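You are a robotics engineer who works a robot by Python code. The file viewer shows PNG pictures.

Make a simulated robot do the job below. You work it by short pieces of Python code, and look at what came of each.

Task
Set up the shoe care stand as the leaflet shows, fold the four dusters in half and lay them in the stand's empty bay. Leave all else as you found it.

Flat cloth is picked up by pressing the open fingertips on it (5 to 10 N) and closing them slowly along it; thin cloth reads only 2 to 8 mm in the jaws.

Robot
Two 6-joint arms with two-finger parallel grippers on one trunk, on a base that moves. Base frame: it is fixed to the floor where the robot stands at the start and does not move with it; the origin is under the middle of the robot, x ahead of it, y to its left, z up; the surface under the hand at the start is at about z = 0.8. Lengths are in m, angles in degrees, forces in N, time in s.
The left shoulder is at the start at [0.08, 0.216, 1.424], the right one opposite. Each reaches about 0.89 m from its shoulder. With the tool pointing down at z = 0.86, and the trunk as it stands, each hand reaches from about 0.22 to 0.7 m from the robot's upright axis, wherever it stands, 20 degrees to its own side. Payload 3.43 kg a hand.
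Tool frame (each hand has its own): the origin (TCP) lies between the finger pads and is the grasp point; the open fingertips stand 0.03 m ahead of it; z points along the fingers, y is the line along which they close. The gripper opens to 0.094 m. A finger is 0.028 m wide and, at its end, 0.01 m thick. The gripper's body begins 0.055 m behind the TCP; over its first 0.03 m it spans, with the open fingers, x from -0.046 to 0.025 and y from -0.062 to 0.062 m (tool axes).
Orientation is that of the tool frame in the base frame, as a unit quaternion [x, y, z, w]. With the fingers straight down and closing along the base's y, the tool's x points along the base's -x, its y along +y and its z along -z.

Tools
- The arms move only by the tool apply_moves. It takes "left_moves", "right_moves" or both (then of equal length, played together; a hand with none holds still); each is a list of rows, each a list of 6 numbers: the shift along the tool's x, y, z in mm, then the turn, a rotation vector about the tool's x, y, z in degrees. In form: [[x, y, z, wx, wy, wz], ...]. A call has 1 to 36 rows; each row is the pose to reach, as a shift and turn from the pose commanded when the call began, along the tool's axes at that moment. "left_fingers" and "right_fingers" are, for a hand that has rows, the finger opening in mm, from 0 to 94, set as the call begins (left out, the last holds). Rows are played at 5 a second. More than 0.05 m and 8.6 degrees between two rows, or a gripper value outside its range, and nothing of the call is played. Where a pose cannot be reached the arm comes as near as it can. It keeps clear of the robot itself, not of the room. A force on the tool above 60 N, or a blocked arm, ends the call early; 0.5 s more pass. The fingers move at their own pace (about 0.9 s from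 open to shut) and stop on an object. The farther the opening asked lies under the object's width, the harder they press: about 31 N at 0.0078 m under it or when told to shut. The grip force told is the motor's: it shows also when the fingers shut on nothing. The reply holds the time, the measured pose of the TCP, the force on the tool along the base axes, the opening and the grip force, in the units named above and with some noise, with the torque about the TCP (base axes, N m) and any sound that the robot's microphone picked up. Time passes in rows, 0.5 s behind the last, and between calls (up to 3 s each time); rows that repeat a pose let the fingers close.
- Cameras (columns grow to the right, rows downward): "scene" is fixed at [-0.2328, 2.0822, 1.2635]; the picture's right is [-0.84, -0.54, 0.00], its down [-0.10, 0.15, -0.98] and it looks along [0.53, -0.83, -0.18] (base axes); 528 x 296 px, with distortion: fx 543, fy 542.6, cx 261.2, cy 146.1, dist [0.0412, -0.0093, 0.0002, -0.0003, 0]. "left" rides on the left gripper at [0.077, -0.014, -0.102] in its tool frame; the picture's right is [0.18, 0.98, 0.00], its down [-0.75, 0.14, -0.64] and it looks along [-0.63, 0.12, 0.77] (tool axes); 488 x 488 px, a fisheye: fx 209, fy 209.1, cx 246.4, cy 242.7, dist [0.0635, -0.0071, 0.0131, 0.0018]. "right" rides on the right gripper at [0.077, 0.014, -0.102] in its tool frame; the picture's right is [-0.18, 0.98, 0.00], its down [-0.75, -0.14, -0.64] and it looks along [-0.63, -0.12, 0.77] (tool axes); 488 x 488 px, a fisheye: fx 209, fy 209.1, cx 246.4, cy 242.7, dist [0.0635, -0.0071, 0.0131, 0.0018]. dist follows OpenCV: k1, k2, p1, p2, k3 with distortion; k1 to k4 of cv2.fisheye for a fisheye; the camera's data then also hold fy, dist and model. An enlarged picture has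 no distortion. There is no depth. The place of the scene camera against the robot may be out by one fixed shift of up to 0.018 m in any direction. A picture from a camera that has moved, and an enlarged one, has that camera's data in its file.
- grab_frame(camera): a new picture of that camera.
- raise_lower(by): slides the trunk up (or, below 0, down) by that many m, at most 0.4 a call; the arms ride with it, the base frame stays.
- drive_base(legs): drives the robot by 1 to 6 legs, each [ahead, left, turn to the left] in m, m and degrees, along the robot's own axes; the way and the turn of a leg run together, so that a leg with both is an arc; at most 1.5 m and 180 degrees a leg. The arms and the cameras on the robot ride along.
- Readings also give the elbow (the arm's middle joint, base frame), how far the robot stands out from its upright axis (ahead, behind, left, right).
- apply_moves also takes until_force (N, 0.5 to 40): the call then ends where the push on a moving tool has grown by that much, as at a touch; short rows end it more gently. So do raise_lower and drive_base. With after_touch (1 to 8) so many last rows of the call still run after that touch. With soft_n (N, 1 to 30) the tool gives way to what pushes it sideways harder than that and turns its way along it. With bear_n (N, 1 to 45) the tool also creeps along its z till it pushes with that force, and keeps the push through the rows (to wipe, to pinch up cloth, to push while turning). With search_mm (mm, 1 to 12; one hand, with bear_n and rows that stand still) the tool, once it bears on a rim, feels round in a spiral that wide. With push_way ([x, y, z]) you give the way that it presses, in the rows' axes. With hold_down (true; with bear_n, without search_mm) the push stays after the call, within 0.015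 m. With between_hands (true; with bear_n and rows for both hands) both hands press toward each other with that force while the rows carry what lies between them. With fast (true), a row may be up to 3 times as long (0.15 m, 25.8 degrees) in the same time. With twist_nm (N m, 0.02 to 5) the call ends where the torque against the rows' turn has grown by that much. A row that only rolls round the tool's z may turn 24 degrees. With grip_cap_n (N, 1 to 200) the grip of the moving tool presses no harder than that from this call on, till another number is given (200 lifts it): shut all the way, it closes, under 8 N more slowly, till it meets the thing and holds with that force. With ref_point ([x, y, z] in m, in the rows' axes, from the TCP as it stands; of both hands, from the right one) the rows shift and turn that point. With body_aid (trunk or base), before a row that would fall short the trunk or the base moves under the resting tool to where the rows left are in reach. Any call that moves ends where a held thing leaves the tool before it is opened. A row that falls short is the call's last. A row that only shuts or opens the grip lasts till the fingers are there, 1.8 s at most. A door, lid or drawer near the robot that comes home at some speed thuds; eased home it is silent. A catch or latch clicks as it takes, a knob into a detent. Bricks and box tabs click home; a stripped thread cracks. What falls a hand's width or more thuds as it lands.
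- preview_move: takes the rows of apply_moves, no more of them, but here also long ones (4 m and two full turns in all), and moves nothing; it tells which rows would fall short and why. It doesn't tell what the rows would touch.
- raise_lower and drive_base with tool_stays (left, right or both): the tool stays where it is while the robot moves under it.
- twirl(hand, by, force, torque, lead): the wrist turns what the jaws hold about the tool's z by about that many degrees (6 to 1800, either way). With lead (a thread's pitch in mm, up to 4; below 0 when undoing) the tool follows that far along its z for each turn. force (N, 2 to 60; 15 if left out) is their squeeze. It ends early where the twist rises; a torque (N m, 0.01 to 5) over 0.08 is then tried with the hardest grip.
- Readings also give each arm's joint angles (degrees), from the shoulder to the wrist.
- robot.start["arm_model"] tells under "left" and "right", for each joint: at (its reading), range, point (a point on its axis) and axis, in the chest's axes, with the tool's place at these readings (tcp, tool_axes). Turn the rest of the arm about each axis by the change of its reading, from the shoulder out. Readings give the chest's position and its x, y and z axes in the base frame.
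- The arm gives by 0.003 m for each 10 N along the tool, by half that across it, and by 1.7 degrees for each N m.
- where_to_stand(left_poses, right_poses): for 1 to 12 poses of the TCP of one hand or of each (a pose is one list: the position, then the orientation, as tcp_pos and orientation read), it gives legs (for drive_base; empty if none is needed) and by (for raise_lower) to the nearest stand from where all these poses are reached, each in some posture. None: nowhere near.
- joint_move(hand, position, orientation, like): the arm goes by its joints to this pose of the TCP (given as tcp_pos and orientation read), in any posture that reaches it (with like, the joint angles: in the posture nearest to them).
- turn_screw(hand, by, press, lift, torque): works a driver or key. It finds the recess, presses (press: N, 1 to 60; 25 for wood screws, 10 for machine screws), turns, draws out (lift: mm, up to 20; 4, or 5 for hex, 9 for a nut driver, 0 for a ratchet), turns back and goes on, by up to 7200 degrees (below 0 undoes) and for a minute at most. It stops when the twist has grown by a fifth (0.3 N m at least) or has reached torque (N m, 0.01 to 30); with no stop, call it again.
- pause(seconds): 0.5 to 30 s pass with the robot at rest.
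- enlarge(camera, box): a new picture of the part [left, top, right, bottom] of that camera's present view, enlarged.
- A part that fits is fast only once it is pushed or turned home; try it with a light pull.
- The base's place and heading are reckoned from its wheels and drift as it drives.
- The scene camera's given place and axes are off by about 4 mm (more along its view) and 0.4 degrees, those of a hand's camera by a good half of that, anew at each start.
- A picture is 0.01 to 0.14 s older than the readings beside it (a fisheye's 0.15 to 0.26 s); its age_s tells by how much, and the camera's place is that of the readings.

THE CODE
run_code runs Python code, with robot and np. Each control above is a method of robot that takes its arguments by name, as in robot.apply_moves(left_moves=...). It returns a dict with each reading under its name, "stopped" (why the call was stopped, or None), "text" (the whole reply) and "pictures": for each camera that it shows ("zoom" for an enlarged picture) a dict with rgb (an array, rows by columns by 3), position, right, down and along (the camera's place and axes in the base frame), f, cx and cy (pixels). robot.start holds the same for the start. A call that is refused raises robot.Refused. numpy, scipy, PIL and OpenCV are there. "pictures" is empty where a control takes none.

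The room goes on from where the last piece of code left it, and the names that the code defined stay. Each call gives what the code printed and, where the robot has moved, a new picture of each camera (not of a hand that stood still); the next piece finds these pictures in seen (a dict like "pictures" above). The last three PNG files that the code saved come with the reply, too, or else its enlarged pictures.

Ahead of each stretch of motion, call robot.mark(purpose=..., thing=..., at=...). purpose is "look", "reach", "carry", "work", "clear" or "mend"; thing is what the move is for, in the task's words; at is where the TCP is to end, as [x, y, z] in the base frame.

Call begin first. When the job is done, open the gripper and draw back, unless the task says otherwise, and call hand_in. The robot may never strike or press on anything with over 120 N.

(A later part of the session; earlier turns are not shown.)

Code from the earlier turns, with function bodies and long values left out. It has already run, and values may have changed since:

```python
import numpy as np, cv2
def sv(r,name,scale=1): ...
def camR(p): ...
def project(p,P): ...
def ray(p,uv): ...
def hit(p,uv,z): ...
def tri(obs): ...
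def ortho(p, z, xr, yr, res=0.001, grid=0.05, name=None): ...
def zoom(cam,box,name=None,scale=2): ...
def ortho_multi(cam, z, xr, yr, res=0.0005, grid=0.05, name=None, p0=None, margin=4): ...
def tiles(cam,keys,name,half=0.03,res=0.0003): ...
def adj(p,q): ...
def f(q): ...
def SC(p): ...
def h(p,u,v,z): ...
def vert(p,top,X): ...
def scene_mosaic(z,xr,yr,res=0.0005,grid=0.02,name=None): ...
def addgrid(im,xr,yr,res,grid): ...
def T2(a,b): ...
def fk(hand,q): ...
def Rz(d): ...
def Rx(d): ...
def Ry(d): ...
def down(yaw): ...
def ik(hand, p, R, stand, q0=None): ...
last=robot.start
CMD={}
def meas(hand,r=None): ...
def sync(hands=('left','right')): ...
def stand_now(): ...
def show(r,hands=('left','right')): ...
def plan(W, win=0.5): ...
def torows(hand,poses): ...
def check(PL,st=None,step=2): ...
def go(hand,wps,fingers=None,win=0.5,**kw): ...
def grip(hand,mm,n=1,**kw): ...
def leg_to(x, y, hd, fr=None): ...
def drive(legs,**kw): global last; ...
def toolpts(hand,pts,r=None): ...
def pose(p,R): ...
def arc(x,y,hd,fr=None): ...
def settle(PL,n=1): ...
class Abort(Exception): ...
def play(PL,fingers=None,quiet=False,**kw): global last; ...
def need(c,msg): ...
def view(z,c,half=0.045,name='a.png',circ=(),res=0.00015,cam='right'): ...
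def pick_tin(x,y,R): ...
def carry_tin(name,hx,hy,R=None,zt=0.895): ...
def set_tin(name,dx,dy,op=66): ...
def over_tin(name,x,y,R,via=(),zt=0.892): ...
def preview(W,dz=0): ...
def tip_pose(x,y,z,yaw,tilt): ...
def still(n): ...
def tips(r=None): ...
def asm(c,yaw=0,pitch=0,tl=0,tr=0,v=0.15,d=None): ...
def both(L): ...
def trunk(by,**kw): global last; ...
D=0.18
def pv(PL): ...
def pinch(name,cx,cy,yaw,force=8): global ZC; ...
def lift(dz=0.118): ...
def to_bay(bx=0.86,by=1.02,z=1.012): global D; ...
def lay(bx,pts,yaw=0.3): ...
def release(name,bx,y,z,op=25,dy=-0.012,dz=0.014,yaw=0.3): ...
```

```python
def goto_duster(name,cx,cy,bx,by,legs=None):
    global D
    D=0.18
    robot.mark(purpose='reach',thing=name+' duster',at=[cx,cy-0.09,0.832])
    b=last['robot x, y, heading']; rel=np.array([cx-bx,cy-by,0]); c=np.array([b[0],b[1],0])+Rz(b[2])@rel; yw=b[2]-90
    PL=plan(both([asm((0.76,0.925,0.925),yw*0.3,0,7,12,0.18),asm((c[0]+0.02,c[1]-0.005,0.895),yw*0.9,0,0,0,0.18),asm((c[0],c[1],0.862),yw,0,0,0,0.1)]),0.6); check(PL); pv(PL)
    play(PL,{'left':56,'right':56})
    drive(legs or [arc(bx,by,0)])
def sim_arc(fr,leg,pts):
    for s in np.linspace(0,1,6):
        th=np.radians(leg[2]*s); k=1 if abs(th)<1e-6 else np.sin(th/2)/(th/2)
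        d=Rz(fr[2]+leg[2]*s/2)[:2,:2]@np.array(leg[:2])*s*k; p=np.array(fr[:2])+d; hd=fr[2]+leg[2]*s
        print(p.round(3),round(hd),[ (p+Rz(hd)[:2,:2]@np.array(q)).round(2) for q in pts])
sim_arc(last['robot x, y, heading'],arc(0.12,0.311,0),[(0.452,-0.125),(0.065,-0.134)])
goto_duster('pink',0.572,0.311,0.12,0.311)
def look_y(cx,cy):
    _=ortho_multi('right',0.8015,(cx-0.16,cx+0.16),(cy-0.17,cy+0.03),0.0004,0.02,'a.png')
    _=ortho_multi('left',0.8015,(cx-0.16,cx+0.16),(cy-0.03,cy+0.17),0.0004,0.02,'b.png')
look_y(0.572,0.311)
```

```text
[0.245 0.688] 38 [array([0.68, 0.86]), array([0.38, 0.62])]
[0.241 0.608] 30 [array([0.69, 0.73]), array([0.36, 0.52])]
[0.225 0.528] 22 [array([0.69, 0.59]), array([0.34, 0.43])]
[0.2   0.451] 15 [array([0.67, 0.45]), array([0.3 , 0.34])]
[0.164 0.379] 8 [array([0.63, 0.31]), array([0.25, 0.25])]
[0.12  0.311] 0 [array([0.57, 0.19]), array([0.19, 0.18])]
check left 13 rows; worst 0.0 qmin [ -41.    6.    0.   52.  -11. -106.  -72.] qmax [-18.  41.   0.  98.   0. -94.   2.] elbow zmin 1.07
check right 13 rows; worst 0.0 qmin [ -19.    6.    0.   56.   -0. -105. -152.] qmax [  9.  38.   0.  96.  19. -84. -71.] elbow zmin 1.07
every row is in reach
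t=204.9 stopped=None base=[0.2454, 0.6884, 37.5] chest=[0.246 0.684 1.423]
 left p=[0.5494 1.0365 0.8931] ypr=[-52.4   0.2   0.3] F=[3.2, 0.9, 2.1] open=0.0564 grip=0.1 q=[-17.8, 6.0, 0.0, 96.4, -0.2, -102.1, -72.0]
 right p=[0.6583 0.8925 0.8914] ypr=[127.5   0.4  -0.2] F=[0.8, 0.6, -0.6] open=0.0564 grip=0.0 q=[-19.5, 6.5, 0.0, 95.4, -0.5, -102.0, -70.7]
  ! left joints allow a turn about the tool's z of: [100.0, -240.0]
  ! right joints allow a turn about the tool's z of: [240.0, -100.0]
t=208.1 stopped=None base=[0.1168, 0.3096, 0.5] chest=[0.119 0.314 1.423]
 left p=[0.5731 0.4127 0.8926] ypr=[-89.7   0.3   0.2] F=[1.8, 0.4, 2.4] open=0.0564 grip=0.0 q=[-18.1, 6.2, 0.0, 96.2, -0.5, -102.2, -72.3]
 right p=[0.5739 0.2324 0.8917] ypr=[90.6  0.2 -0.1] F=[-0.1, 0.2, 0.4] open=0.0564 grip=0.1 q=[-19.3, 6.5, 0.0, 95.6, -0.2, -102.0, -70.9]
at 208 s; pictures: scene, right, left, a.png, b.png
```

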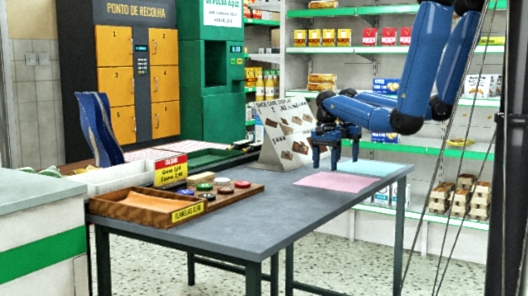

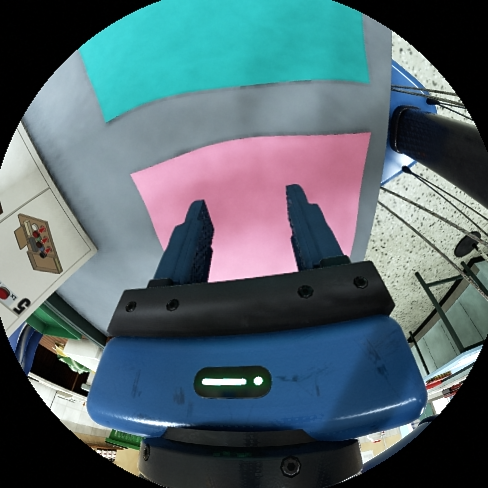

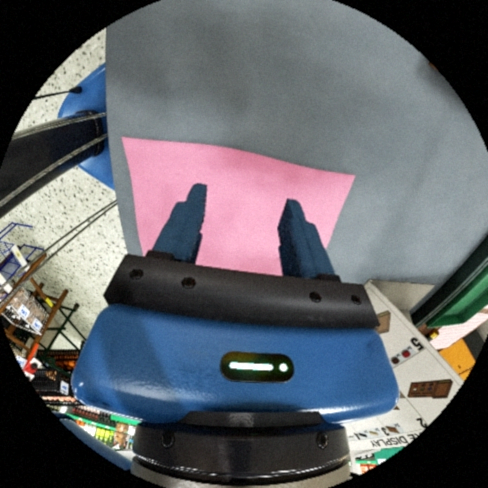

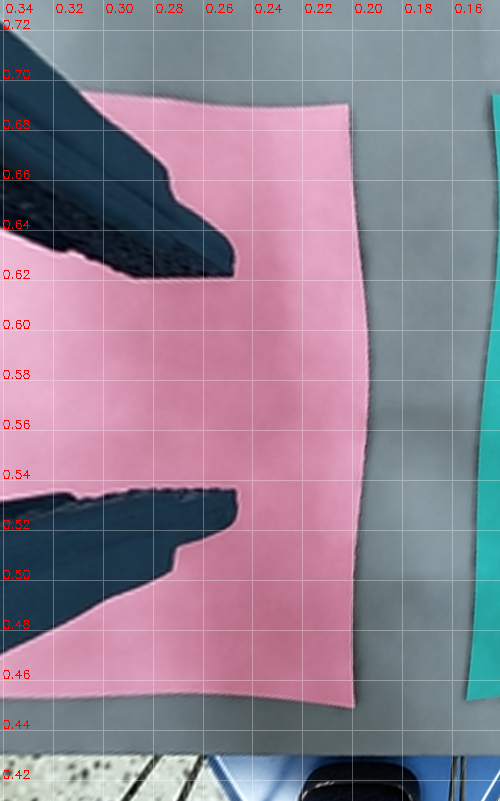

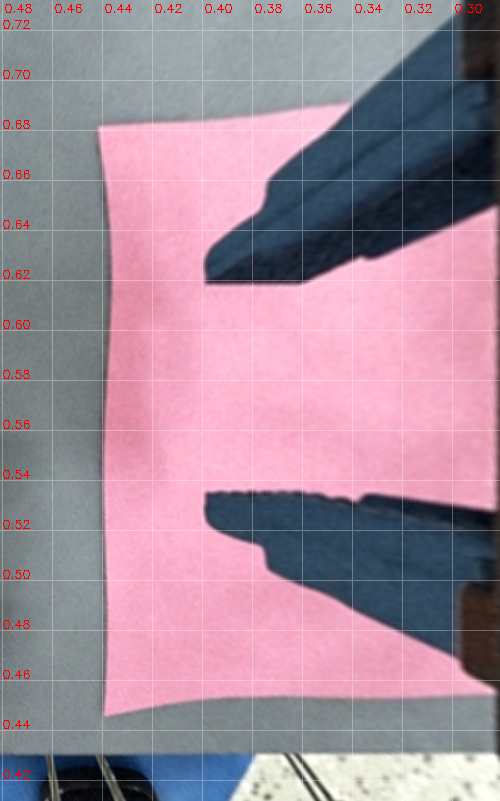

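```python
def pinch_y(name,cx,cy,yaw,force=8):
    PL=plan(both([asm((cx,cy,0.825),yaw,v=0.07,d=0.18),asm((cx,cy,0.806),yaw,v=0.035,d=0.18)]),0.3)
    play(PL,quiet=True)
    robot.mark(purpose='work',thing='pinch up the %s duster along its middle to fold it'%name,at=list(CMD['right'][0]-[0,0,0.005]))
    play(still(6),bear_n=force)
    play(still(4),{'left':0,'right':0},bear_n=force,grip_cap_n=7.5)
    look_y(cx,cy)
pinch_y('pink',0.5728,0.3162,-88.8)
```

```text
t=211.2 stopped=None base=[0.1167, 0.3094, 0.5] chest=[0.117 0.312 1.423]
 left p=[0.5698 0.4054 0.8314] ypr=[-88.9   0.1   0.1] F=[2.2, 1.1, 6.8] open=0.0564 grip=0.1 q=[-18.9, 6.2, 0.0, 84.9, -0.1, -91.2, -70.6]
 right p=[0.5741 0.226  0.8314] ypr=[91.1  0.2 -0.1] F=[1.8, -1.3, 7.9] open=0.0564 grip=0.0 q=[-18.4, 6.5, 0.0, 84.6, -0.2, -91.1, -72.2]
  ! left joints allow a turn about the tool's z of: [100.0, -240.0]
  ! right joints allow a turn about the tool's z of: [240.0, -100.0]
t=216.6 stopped=None base=[0.1167, 0.3094, 0.5] chest=[0.116 0.312 1.423]
 left p=[0.5699 0.405  0.8314] ypr=[-88.9   0.2   0.3] F=[-0.3, -0.7, 8.2] open=0.0044 grip=5.3 q=[-18.9, 6.2, 0.0, 84.9, -0.2, -91.0, -70.6]
 right p=[0.574  0.2259 0.8314] ypr=[91.1 -0.1 -0.2] F=[0.2, -1.5, 8.4] open=0.0108 grip=6.7 q=[-18.4, 6.4, 0.0, 84.7, 0.0, -90.9, -72.3]
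  ! left joints allow a turn about the tool's z of: [100.0, -240.0]
  ! right joints allow a turn about the tool's z of: [240.0, -100.0]
at 217 s; pictures: scene, right, left, a.png, b.png
```

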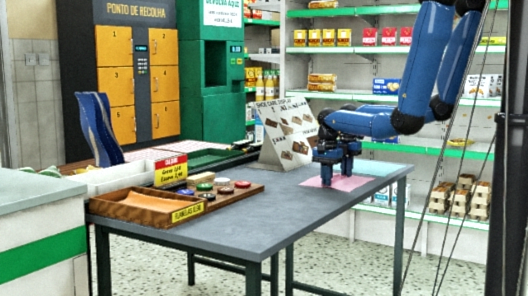

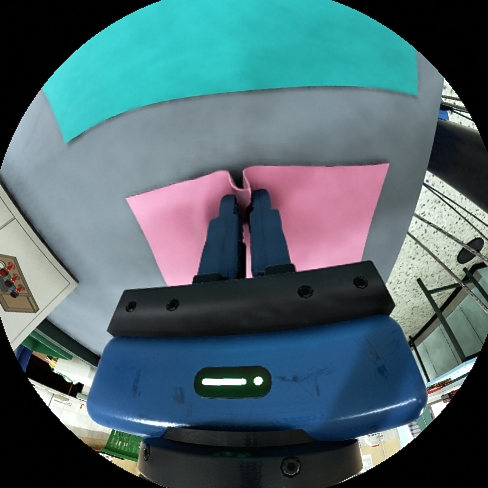

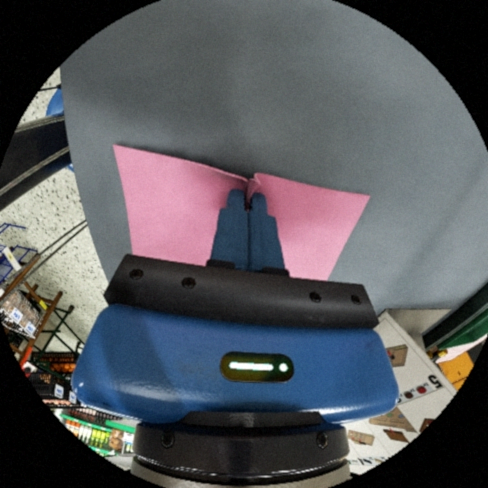

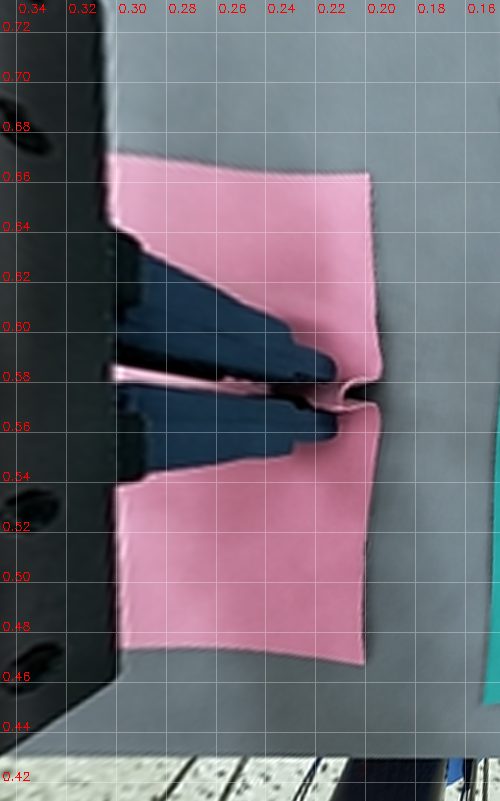

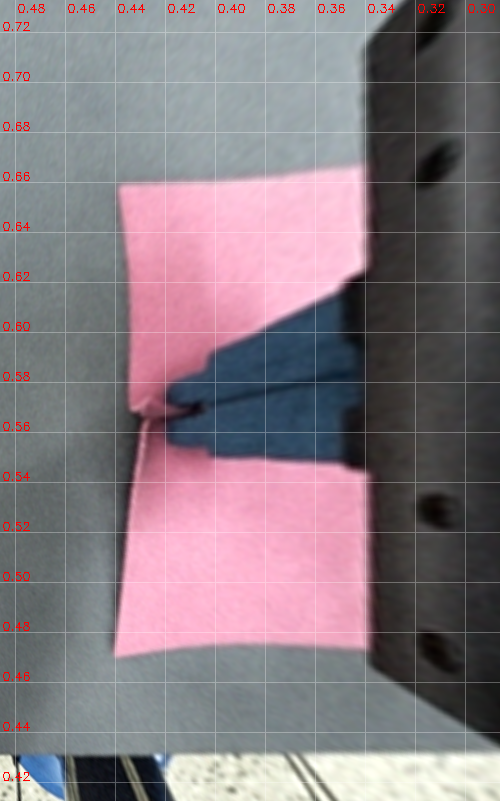

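```python
lift()
zq=zoom('scene',[270,135,400,215],'c.png')
need(last['left_opening']>0.001 and last['right_opening']>0.001,'lost')
robot.mark(purpose='carry',thing='folded pink duster into the bay',at=[0.95,0.913,0.872])
drive([arc(0.2435,0.688,37.8)])
def plan_bay_y(bx=0.863,by=1.02,z=1.018):
    global D
    tl,tr=tips(); D=np.linalg.norm(tr-tl); c=(tl+tr)/2; yw=np.degrees(np.arctan2(tr[1]-tl[1],tr[0]-tl[0])); print(c,yw,D)
    Wc=both([asm((c[0]+0.02,c[1]+0.012,0.975),yw*0.92,-3,12,12,0.1),asm((0.73,0.995,0.995),yw*0.45,-5,10,22,0.15),asm((bx,by,z),0.3,0,10,33,0.13)])
    PL=plan(Wc,0.6); check(PL); pv(PL); return PL
PL=plan_bay_y()
```

```text
t=221.2 stopped=None base=[0.1167, 0.3094, 0.5] chest=[0.118 0.312 1.423]
 left p=[0.571  0.4051 0.9507] ypr=[-88.9  -0.2  -0. ] F=[2.4, -0.1, -0.1] open=0.0032 grip=19.2 q=[-18.8, 8.0, 0.0, 104.4, 0.1, -112.4, -70.7]
 right p=[0.5747 0.2247 0.949 ] ypr=[91.5 -0.2 -0. ] F=[0.7, 0.4, -2.0] open=0.0028 grip=16.5 q=[-18.1, 8.0, 0.0, 104.1, 0.2, -112.1, -72.6]
  ! left joints allow a turn about the tool's z of: [100.0, -240.0]
  ! right joints allow a turn about the tool's z of: [240.0, -100.0]
t=224.8 stopped=None base=[0.243, 0.6833, 37.8] chest=[0.243 0.685 1.423]
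 left p=[0.5485 1.0319 0.9503] ypr=[-52.   -0.3  -0. ] F=[-0.2, -0.5, 1.6] open=0.0032 grip=19.6 q=[-18.8, 8.0, 0.0, 104.4, 0.1, -112.4, -70.7]
 right p=[0.6602 0.8902 0.9488] ypr=[ 1.284e+02 -1.000e-01  0.000e+00] F=[0.2, 1.6, -0.6] open=0.0028 grip=16.6 q=[-18.1, 8.0, 0.0, 104.1, 0.2, -112.1, -72.6]
[0.60436378 0.96100981 0.91955018] -51.75957736514236 0.1802503319571624
check left 17 rows; worst 0.0 qmin [ -31.    7.    0.   59.  -10. -112.  -70.] qmax [ -19.   46.    0.  113.    0. -104.   -9.] elbow zmin 1.07
check right 17 rows; worst 0.0 qmin [ -19.    8.    0.   51.   -5. -112. -148.] qmax [  5.  47.   0. 112.  28. -81. -73.] elbow zmin 1.07
every row is in reach
at 225 s; pictures: scene, right, left, c.png
```

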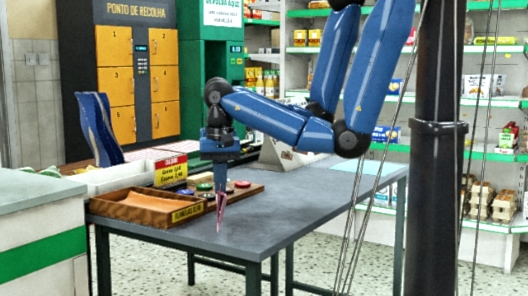

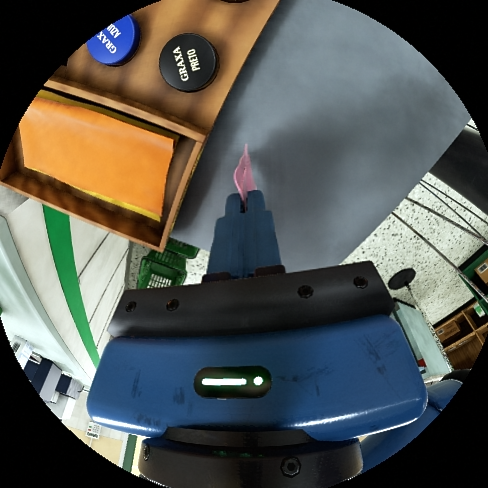

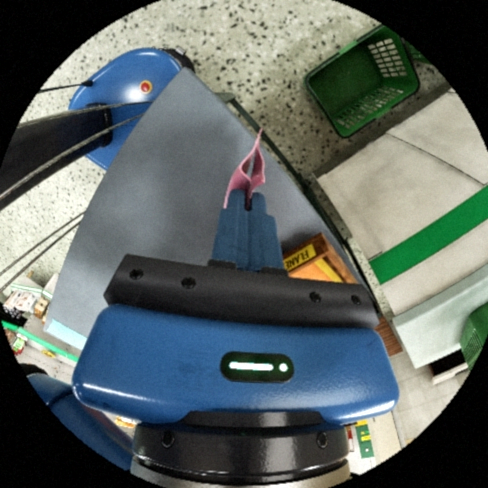

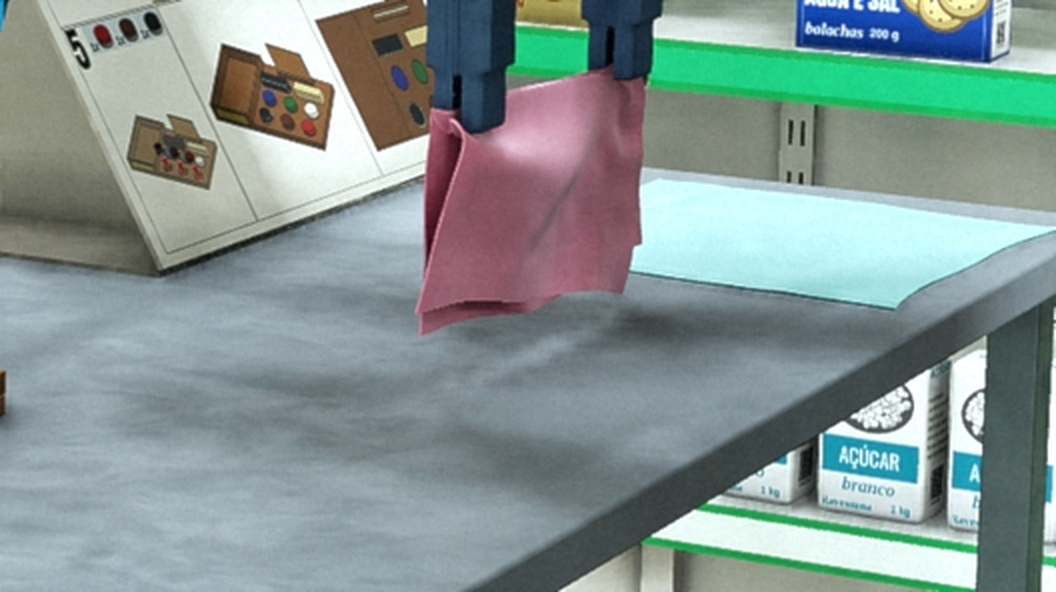

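```python
zoom('left',[200,115,300,235],'a.png')
zoom('right',[195,125,295,225],'b.png')
_=ortho_multi('right',0.8445,(0.69,1.03),(0.84,1.08),0.0004,0.01,'c.png')
```

```text
at 225 s; pictures: a.png, b.png, c.png
```

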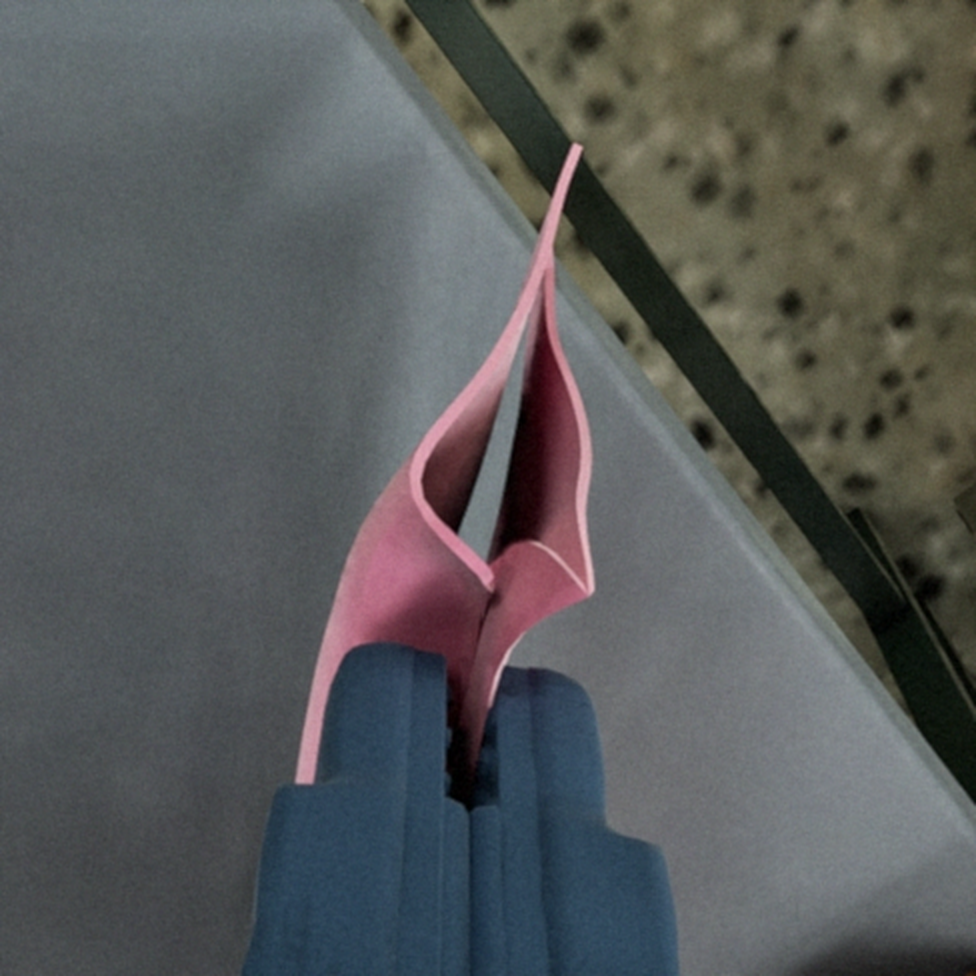

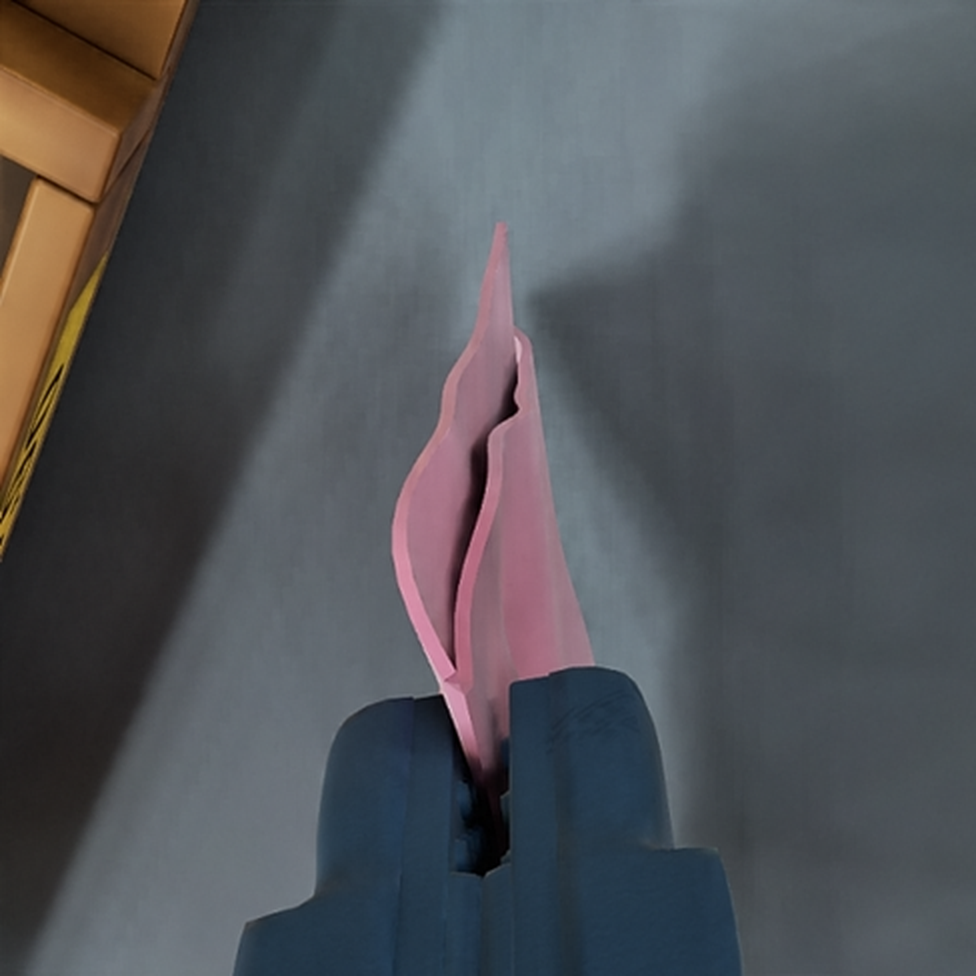

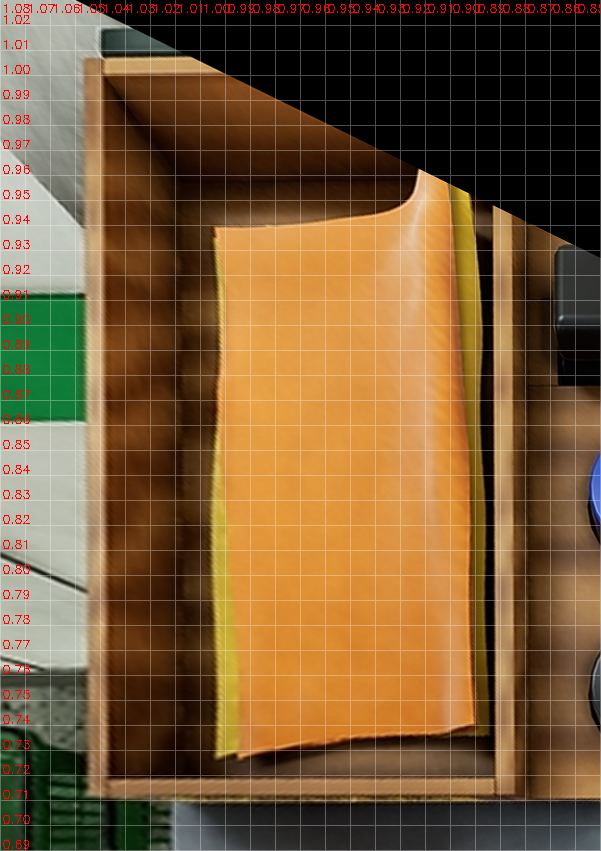

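```python
def view_bay():
    _=ortho_multi('right',0.8445,(0.90,1.03),(0.86,1.07),0.0003,0.01,'a.png')
    _=ortho_multi('left',0.8445,(0.69,0.82),(0.86,1.07),0.0003,0.01,'b.png')
    return zoom('scene',[80,125,210,225],'c.png')
PL=plan_bay_y(0.86,1.017,1.016); play(settle(PL,1)); zA=view_bay()
```

```text
[0.60436378 0.96100981 0.91955018] -51.75957736514236 0.1802503319571624
check left 17 rows; worst 0.0 qmin [ -31.    7.    0.   60.  -10. -112.  -71.] qmax [ -19.   46.    0.  113.    0. -105.   -9.] elbow zmin 1.07
check right 17 rows; worst 0.0 qmin [ -19.    8.    0.   53.   -5. -112. -148.] qmax [  5.  46.   0. 112.  28. -81. -73.] elbow zmin 1.07
every row is in reach
t=228.7 stopped=None base=[0.243, 0.6831, 37.8] chest=[0.244 0.684 1.423]
 left p=[0.7705 1.0103 1.0457] ypr=[ 0.3 -0.1 10.1] F=[-0.6, 1.5, -0.5] open=0.0032 grip=19.1 q=[-30.8, 45.3, 0.0, 61.0, -10.3, -104.7, -9.2]
 right p=[0.9507 0.9999 1.041 ] ypr=[-1.80e+02 -1.00e-01 -3.32e+01] F=[0.6, 0.8, -1.1] open=0.0028 grip=16.4 q=[5.2, 46.3, 0.0, 52.8, 27.9, -81.0, -147.5]
  ! left joints allow a turn about the tool's z of: [160.0, -180.0]
  ! right joints allow a turn about the tool's z of: [320.0, -20.0]
at 229 s; pictures: scene, right, left, a.png, b.png, c.png
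```

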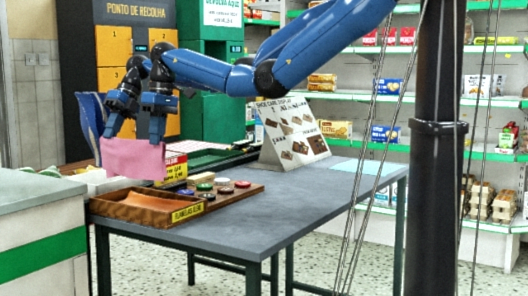

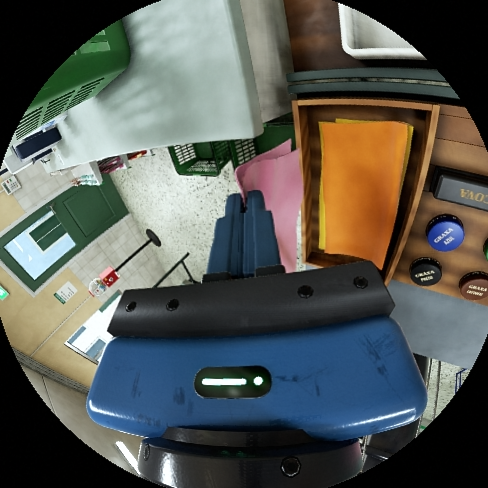

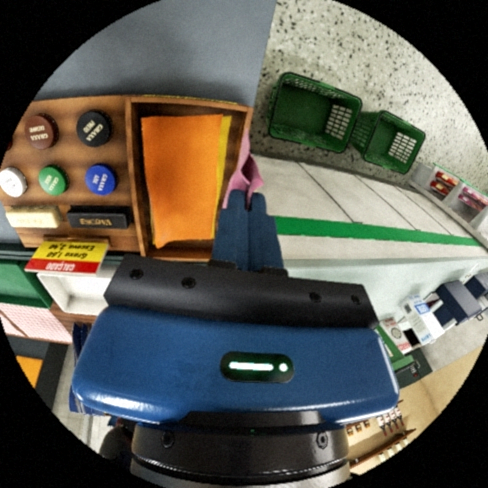

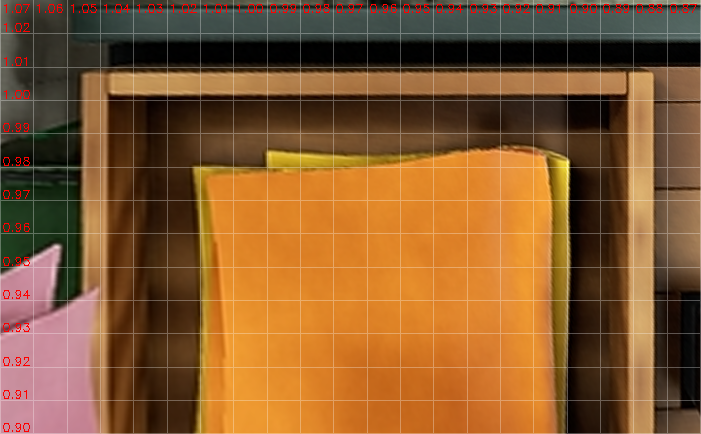

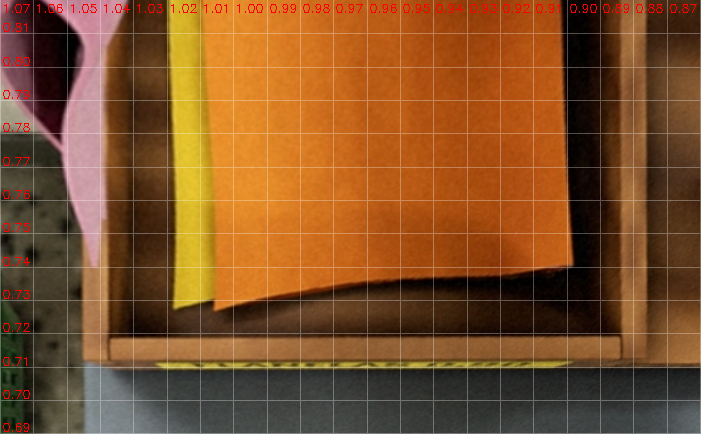

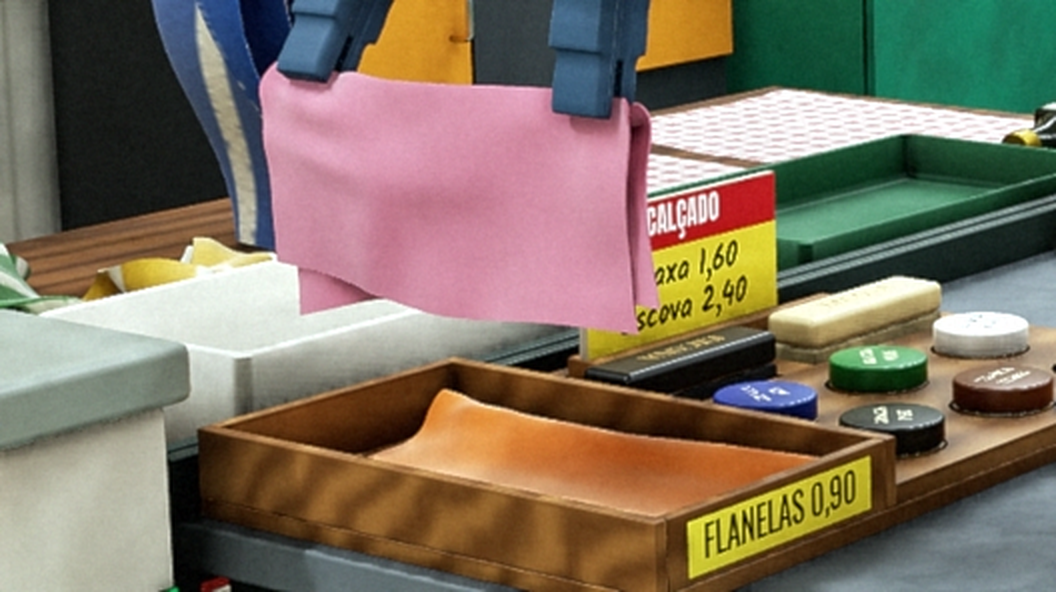

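```python
trunk(-0.08)
zA=lay(0.861,[(1.010,0.917),(0.973,0.879),(0.940,0.851),(0.928,0.843)])
```

```text
t=230.5 stopped=None base=[0.2431, 0.6832, 37.8] chest=[0.244 0.684 1.342]
 left p=[0.771  1.01   0.9662] ypr=[ 0.3 -0.1 10.1] F=[1.4, 1.1, 0.2] open=0.0032 grip=19.0 q=[-30.9, 45.4, 0.0, 60.9, -10.3, -104.8, -9.2]
 right p=[0.9505 1.0002 0.9623] ypr=[-1.795e+02 -1.000e-01 -3.310e+01] F=[0.8, -0.5, -0.5] open=0.0028 grip=16.7 q=[5.2, 46.5, 0.0, 52.8, 28.0, -81.4, -147.8]
check left 16 rows; worst 0.0 qmin [ -40.   44.    0.   46.  -12. -104.   -9.] qmax [-31.  45.   0.  60. -10. -91.   3.] elbow zmin 1.11
check right 16 rows; worst 0.0 qmin [   5.   41.    0.   50.   20.  -81. -153.] qmax [   9.   46.    0.   53.   28.  -80. -148.] elbow zmin 1.09
every row is in reach
t=234.4 stopped=None base=[0.243, 0.6831, 37.8] chest=[0.244 0.684 1.342]
 left p=[0.7702 0.9209 0.8714] ypr=[ 0.2  0.1 12. ] F=[2.1, 3.3, -0.5] open=0.0032 grip=18.9 q=[-40.1, 43.9, 0.0, 46.6, -12.0, -91.0, 2.4]
 right p=[0.9507 0.917  0.8695] ypr=[-179.8    0.   -22.1] F=[-0.9, -0.4, 0.1] open=0.0028 grip=16.6 q=[9.1, 40.6, 0.0, 50.3, 19.5, -80.5, -153.2]
  ! left joints allow a turn about the tool's z of: [170.0, -170.0]
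  ! right joints allow a turn about the tool's z of: [320.0, -20.0]
[array([0.77012778, 0.92716177, 0.84206086]), array([0.95067694, 0.92830984, 0.84171355])]
at 234 s; pictures: scene, right, left, a.png, b.png, c.png
```

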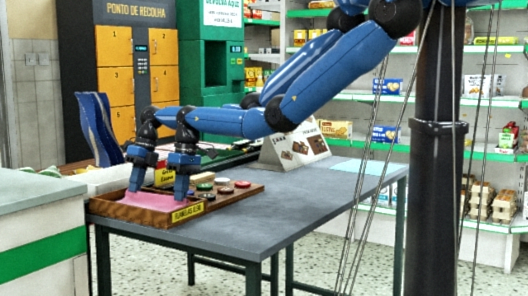

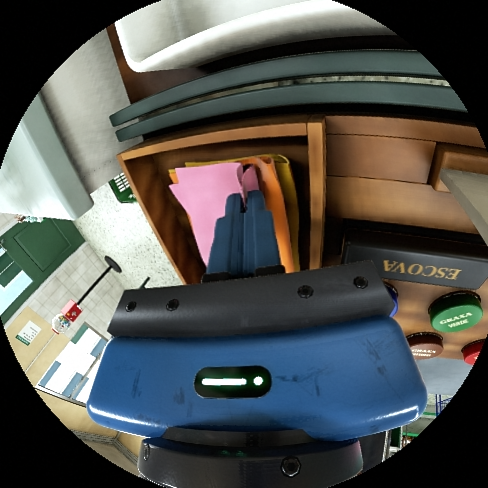

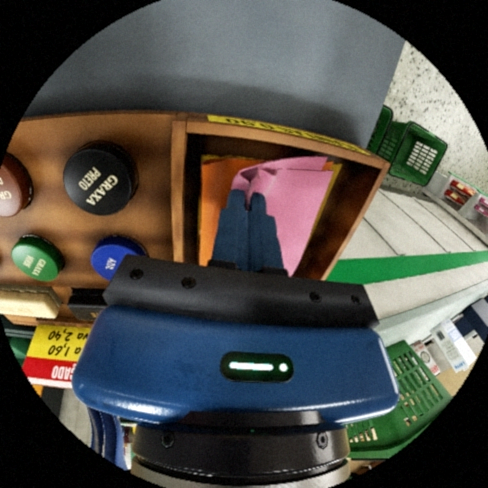

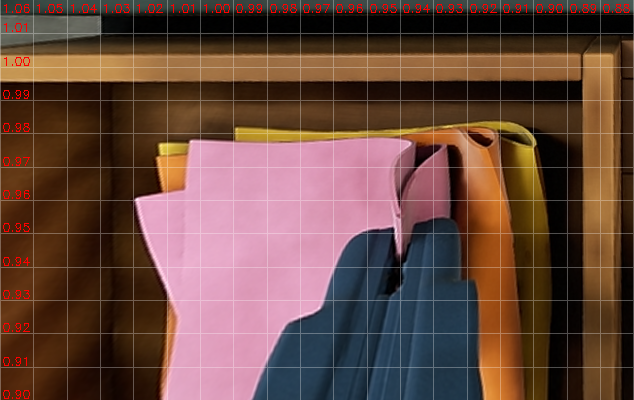

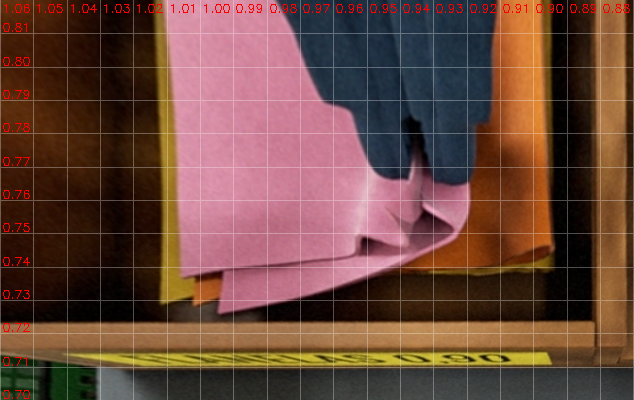

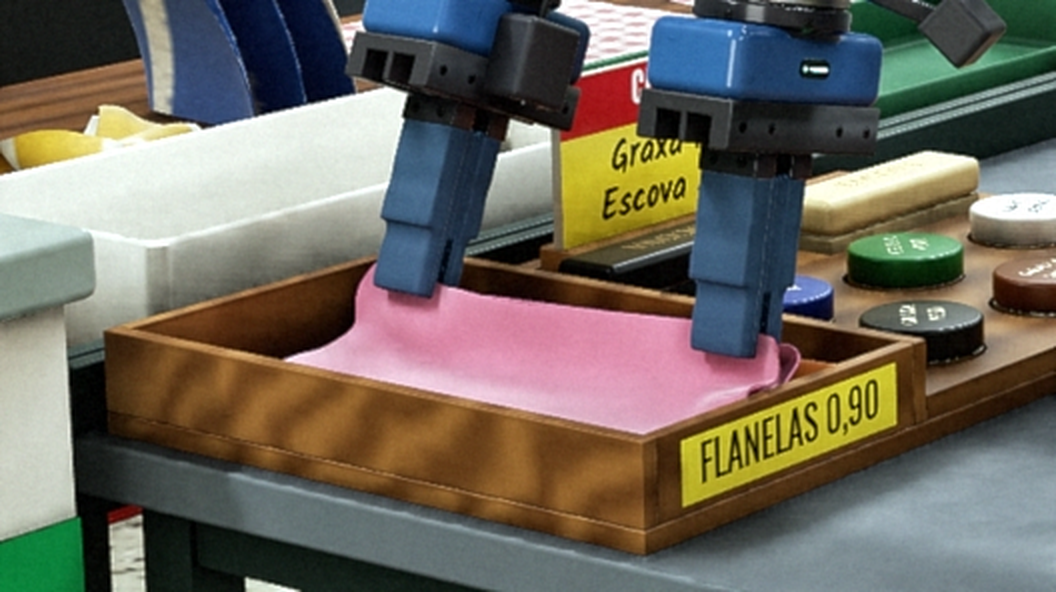

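```python
release('pink',0.861,0.928,0.843,dy=-0.014,dz=0.011)
```

```text
t=236.5 stopped=None base=[0.243, 0.6831, 37.8] chest=[0.244 0.684 1.342]
 left p=[0.7697 0.9074 0.8826] ypr=[ 0.1  0.1 12. ] F=[0.7, 3.5, -0.7] open=0.0253 grip=0.0 q=[-41.4, 43.7, 0.0, 48.9, -12.0, -93.4, 3.2]
 right p=[0.9513 0.9028 0.8807] ypr=[-179.8    0.2  -22.1] F=[1.3, -0.4, -1.2] open=0.0246 grip=0.0 q=[10.4, 39.0, 0.0, 55.4, 19.6, -84.1, -153.2]
  ! left joints allow a turn about the tool's z of: [170.0, -160.0]
  ! right joints allow a turn about the tool's z of: [320.0, -20.0]
t=238.0 stopped=None base=[0.243, 0.6831, 37.8] chest=[0.244 0.684 1.423]
 left p=[0.7701 0.9076 0.9621] ypr=[ 0.1  0.1 12. ] F=[1.1, 0.7, 1.0] open=0.0253 grip=0.0 q=[-41.3, 43.8, 0.0, 48.4, -12.0, -93.1, 3.3]
 right p=[0.9515 0.9026 0.9601] ypr=[-179.8    0.2  -22.1] F=[0.8, -0.8, -0.2] open=0.0246 grip=0.0 q=[10.4, 39.0, 0.0, 55.1, 19.6, -83.8, -153.4]
at 238 s; pictures: scene, right, left, c.png, a.png, b.png
```

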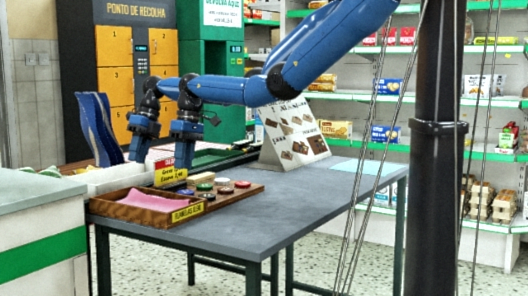

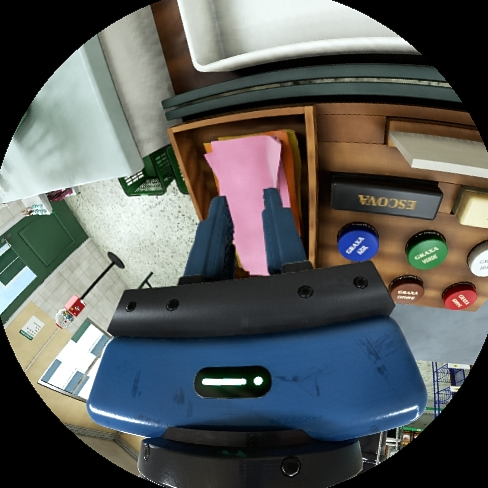

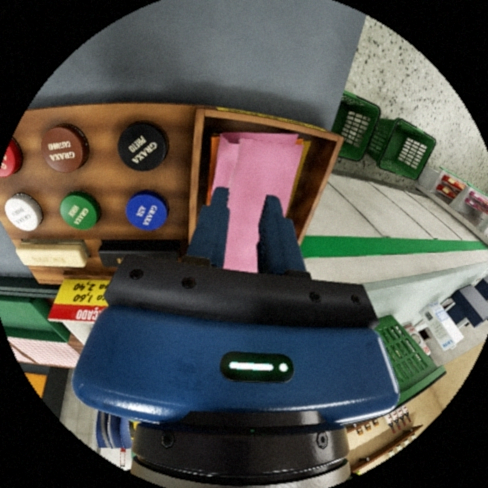

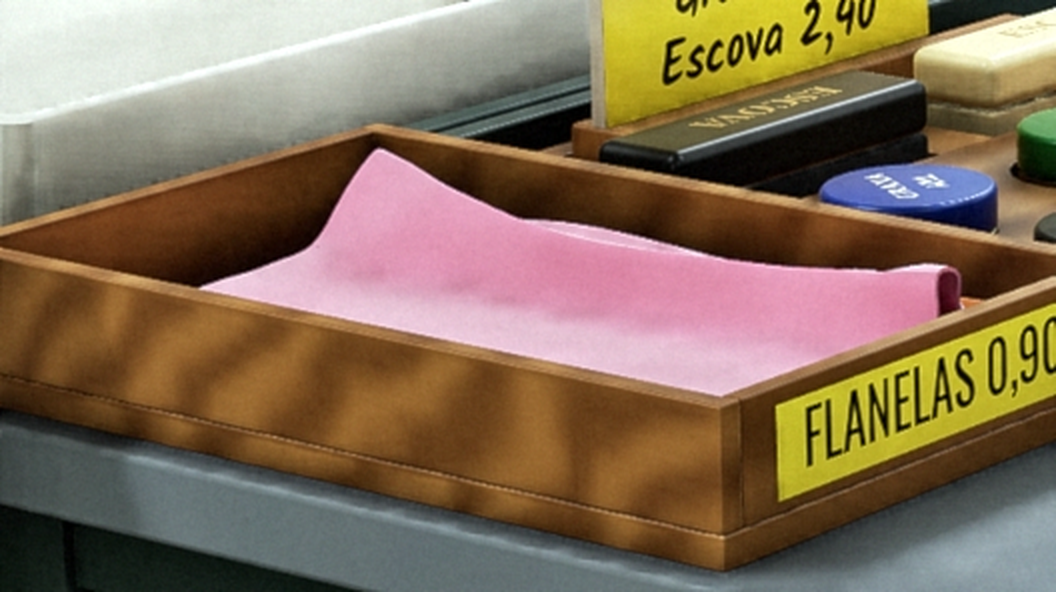

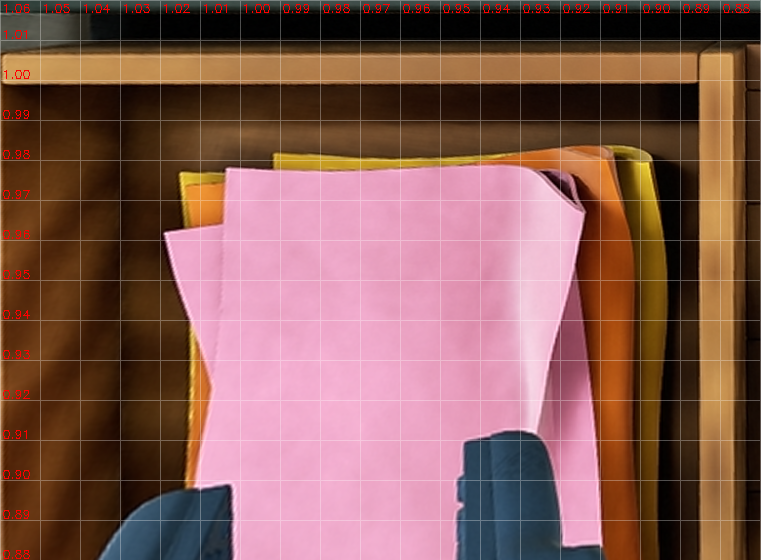

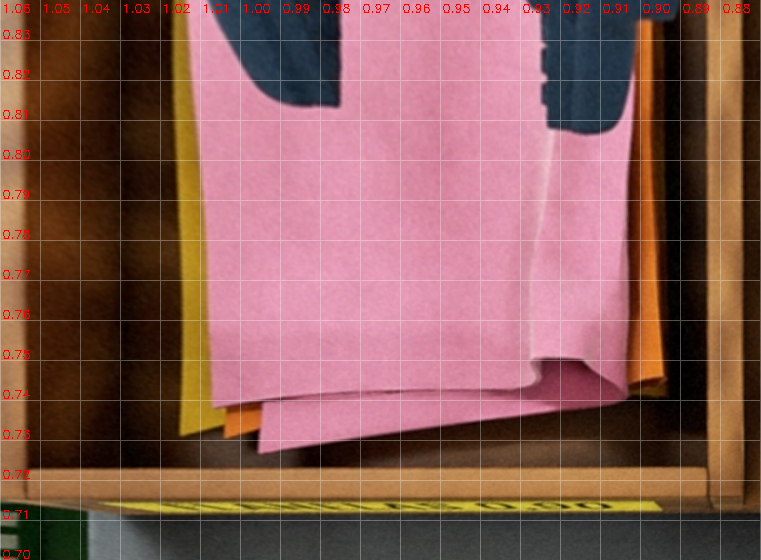

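```python
za=zoom('left',[195,115,275,195],'a.png')
zb=zoom('right',[235,120,315,200],'b.png')
zc=zoom('scene',[115,180,203,225],'c.png')
```

```text
at 238 s; pictures: a.png, b.png, c.png
```

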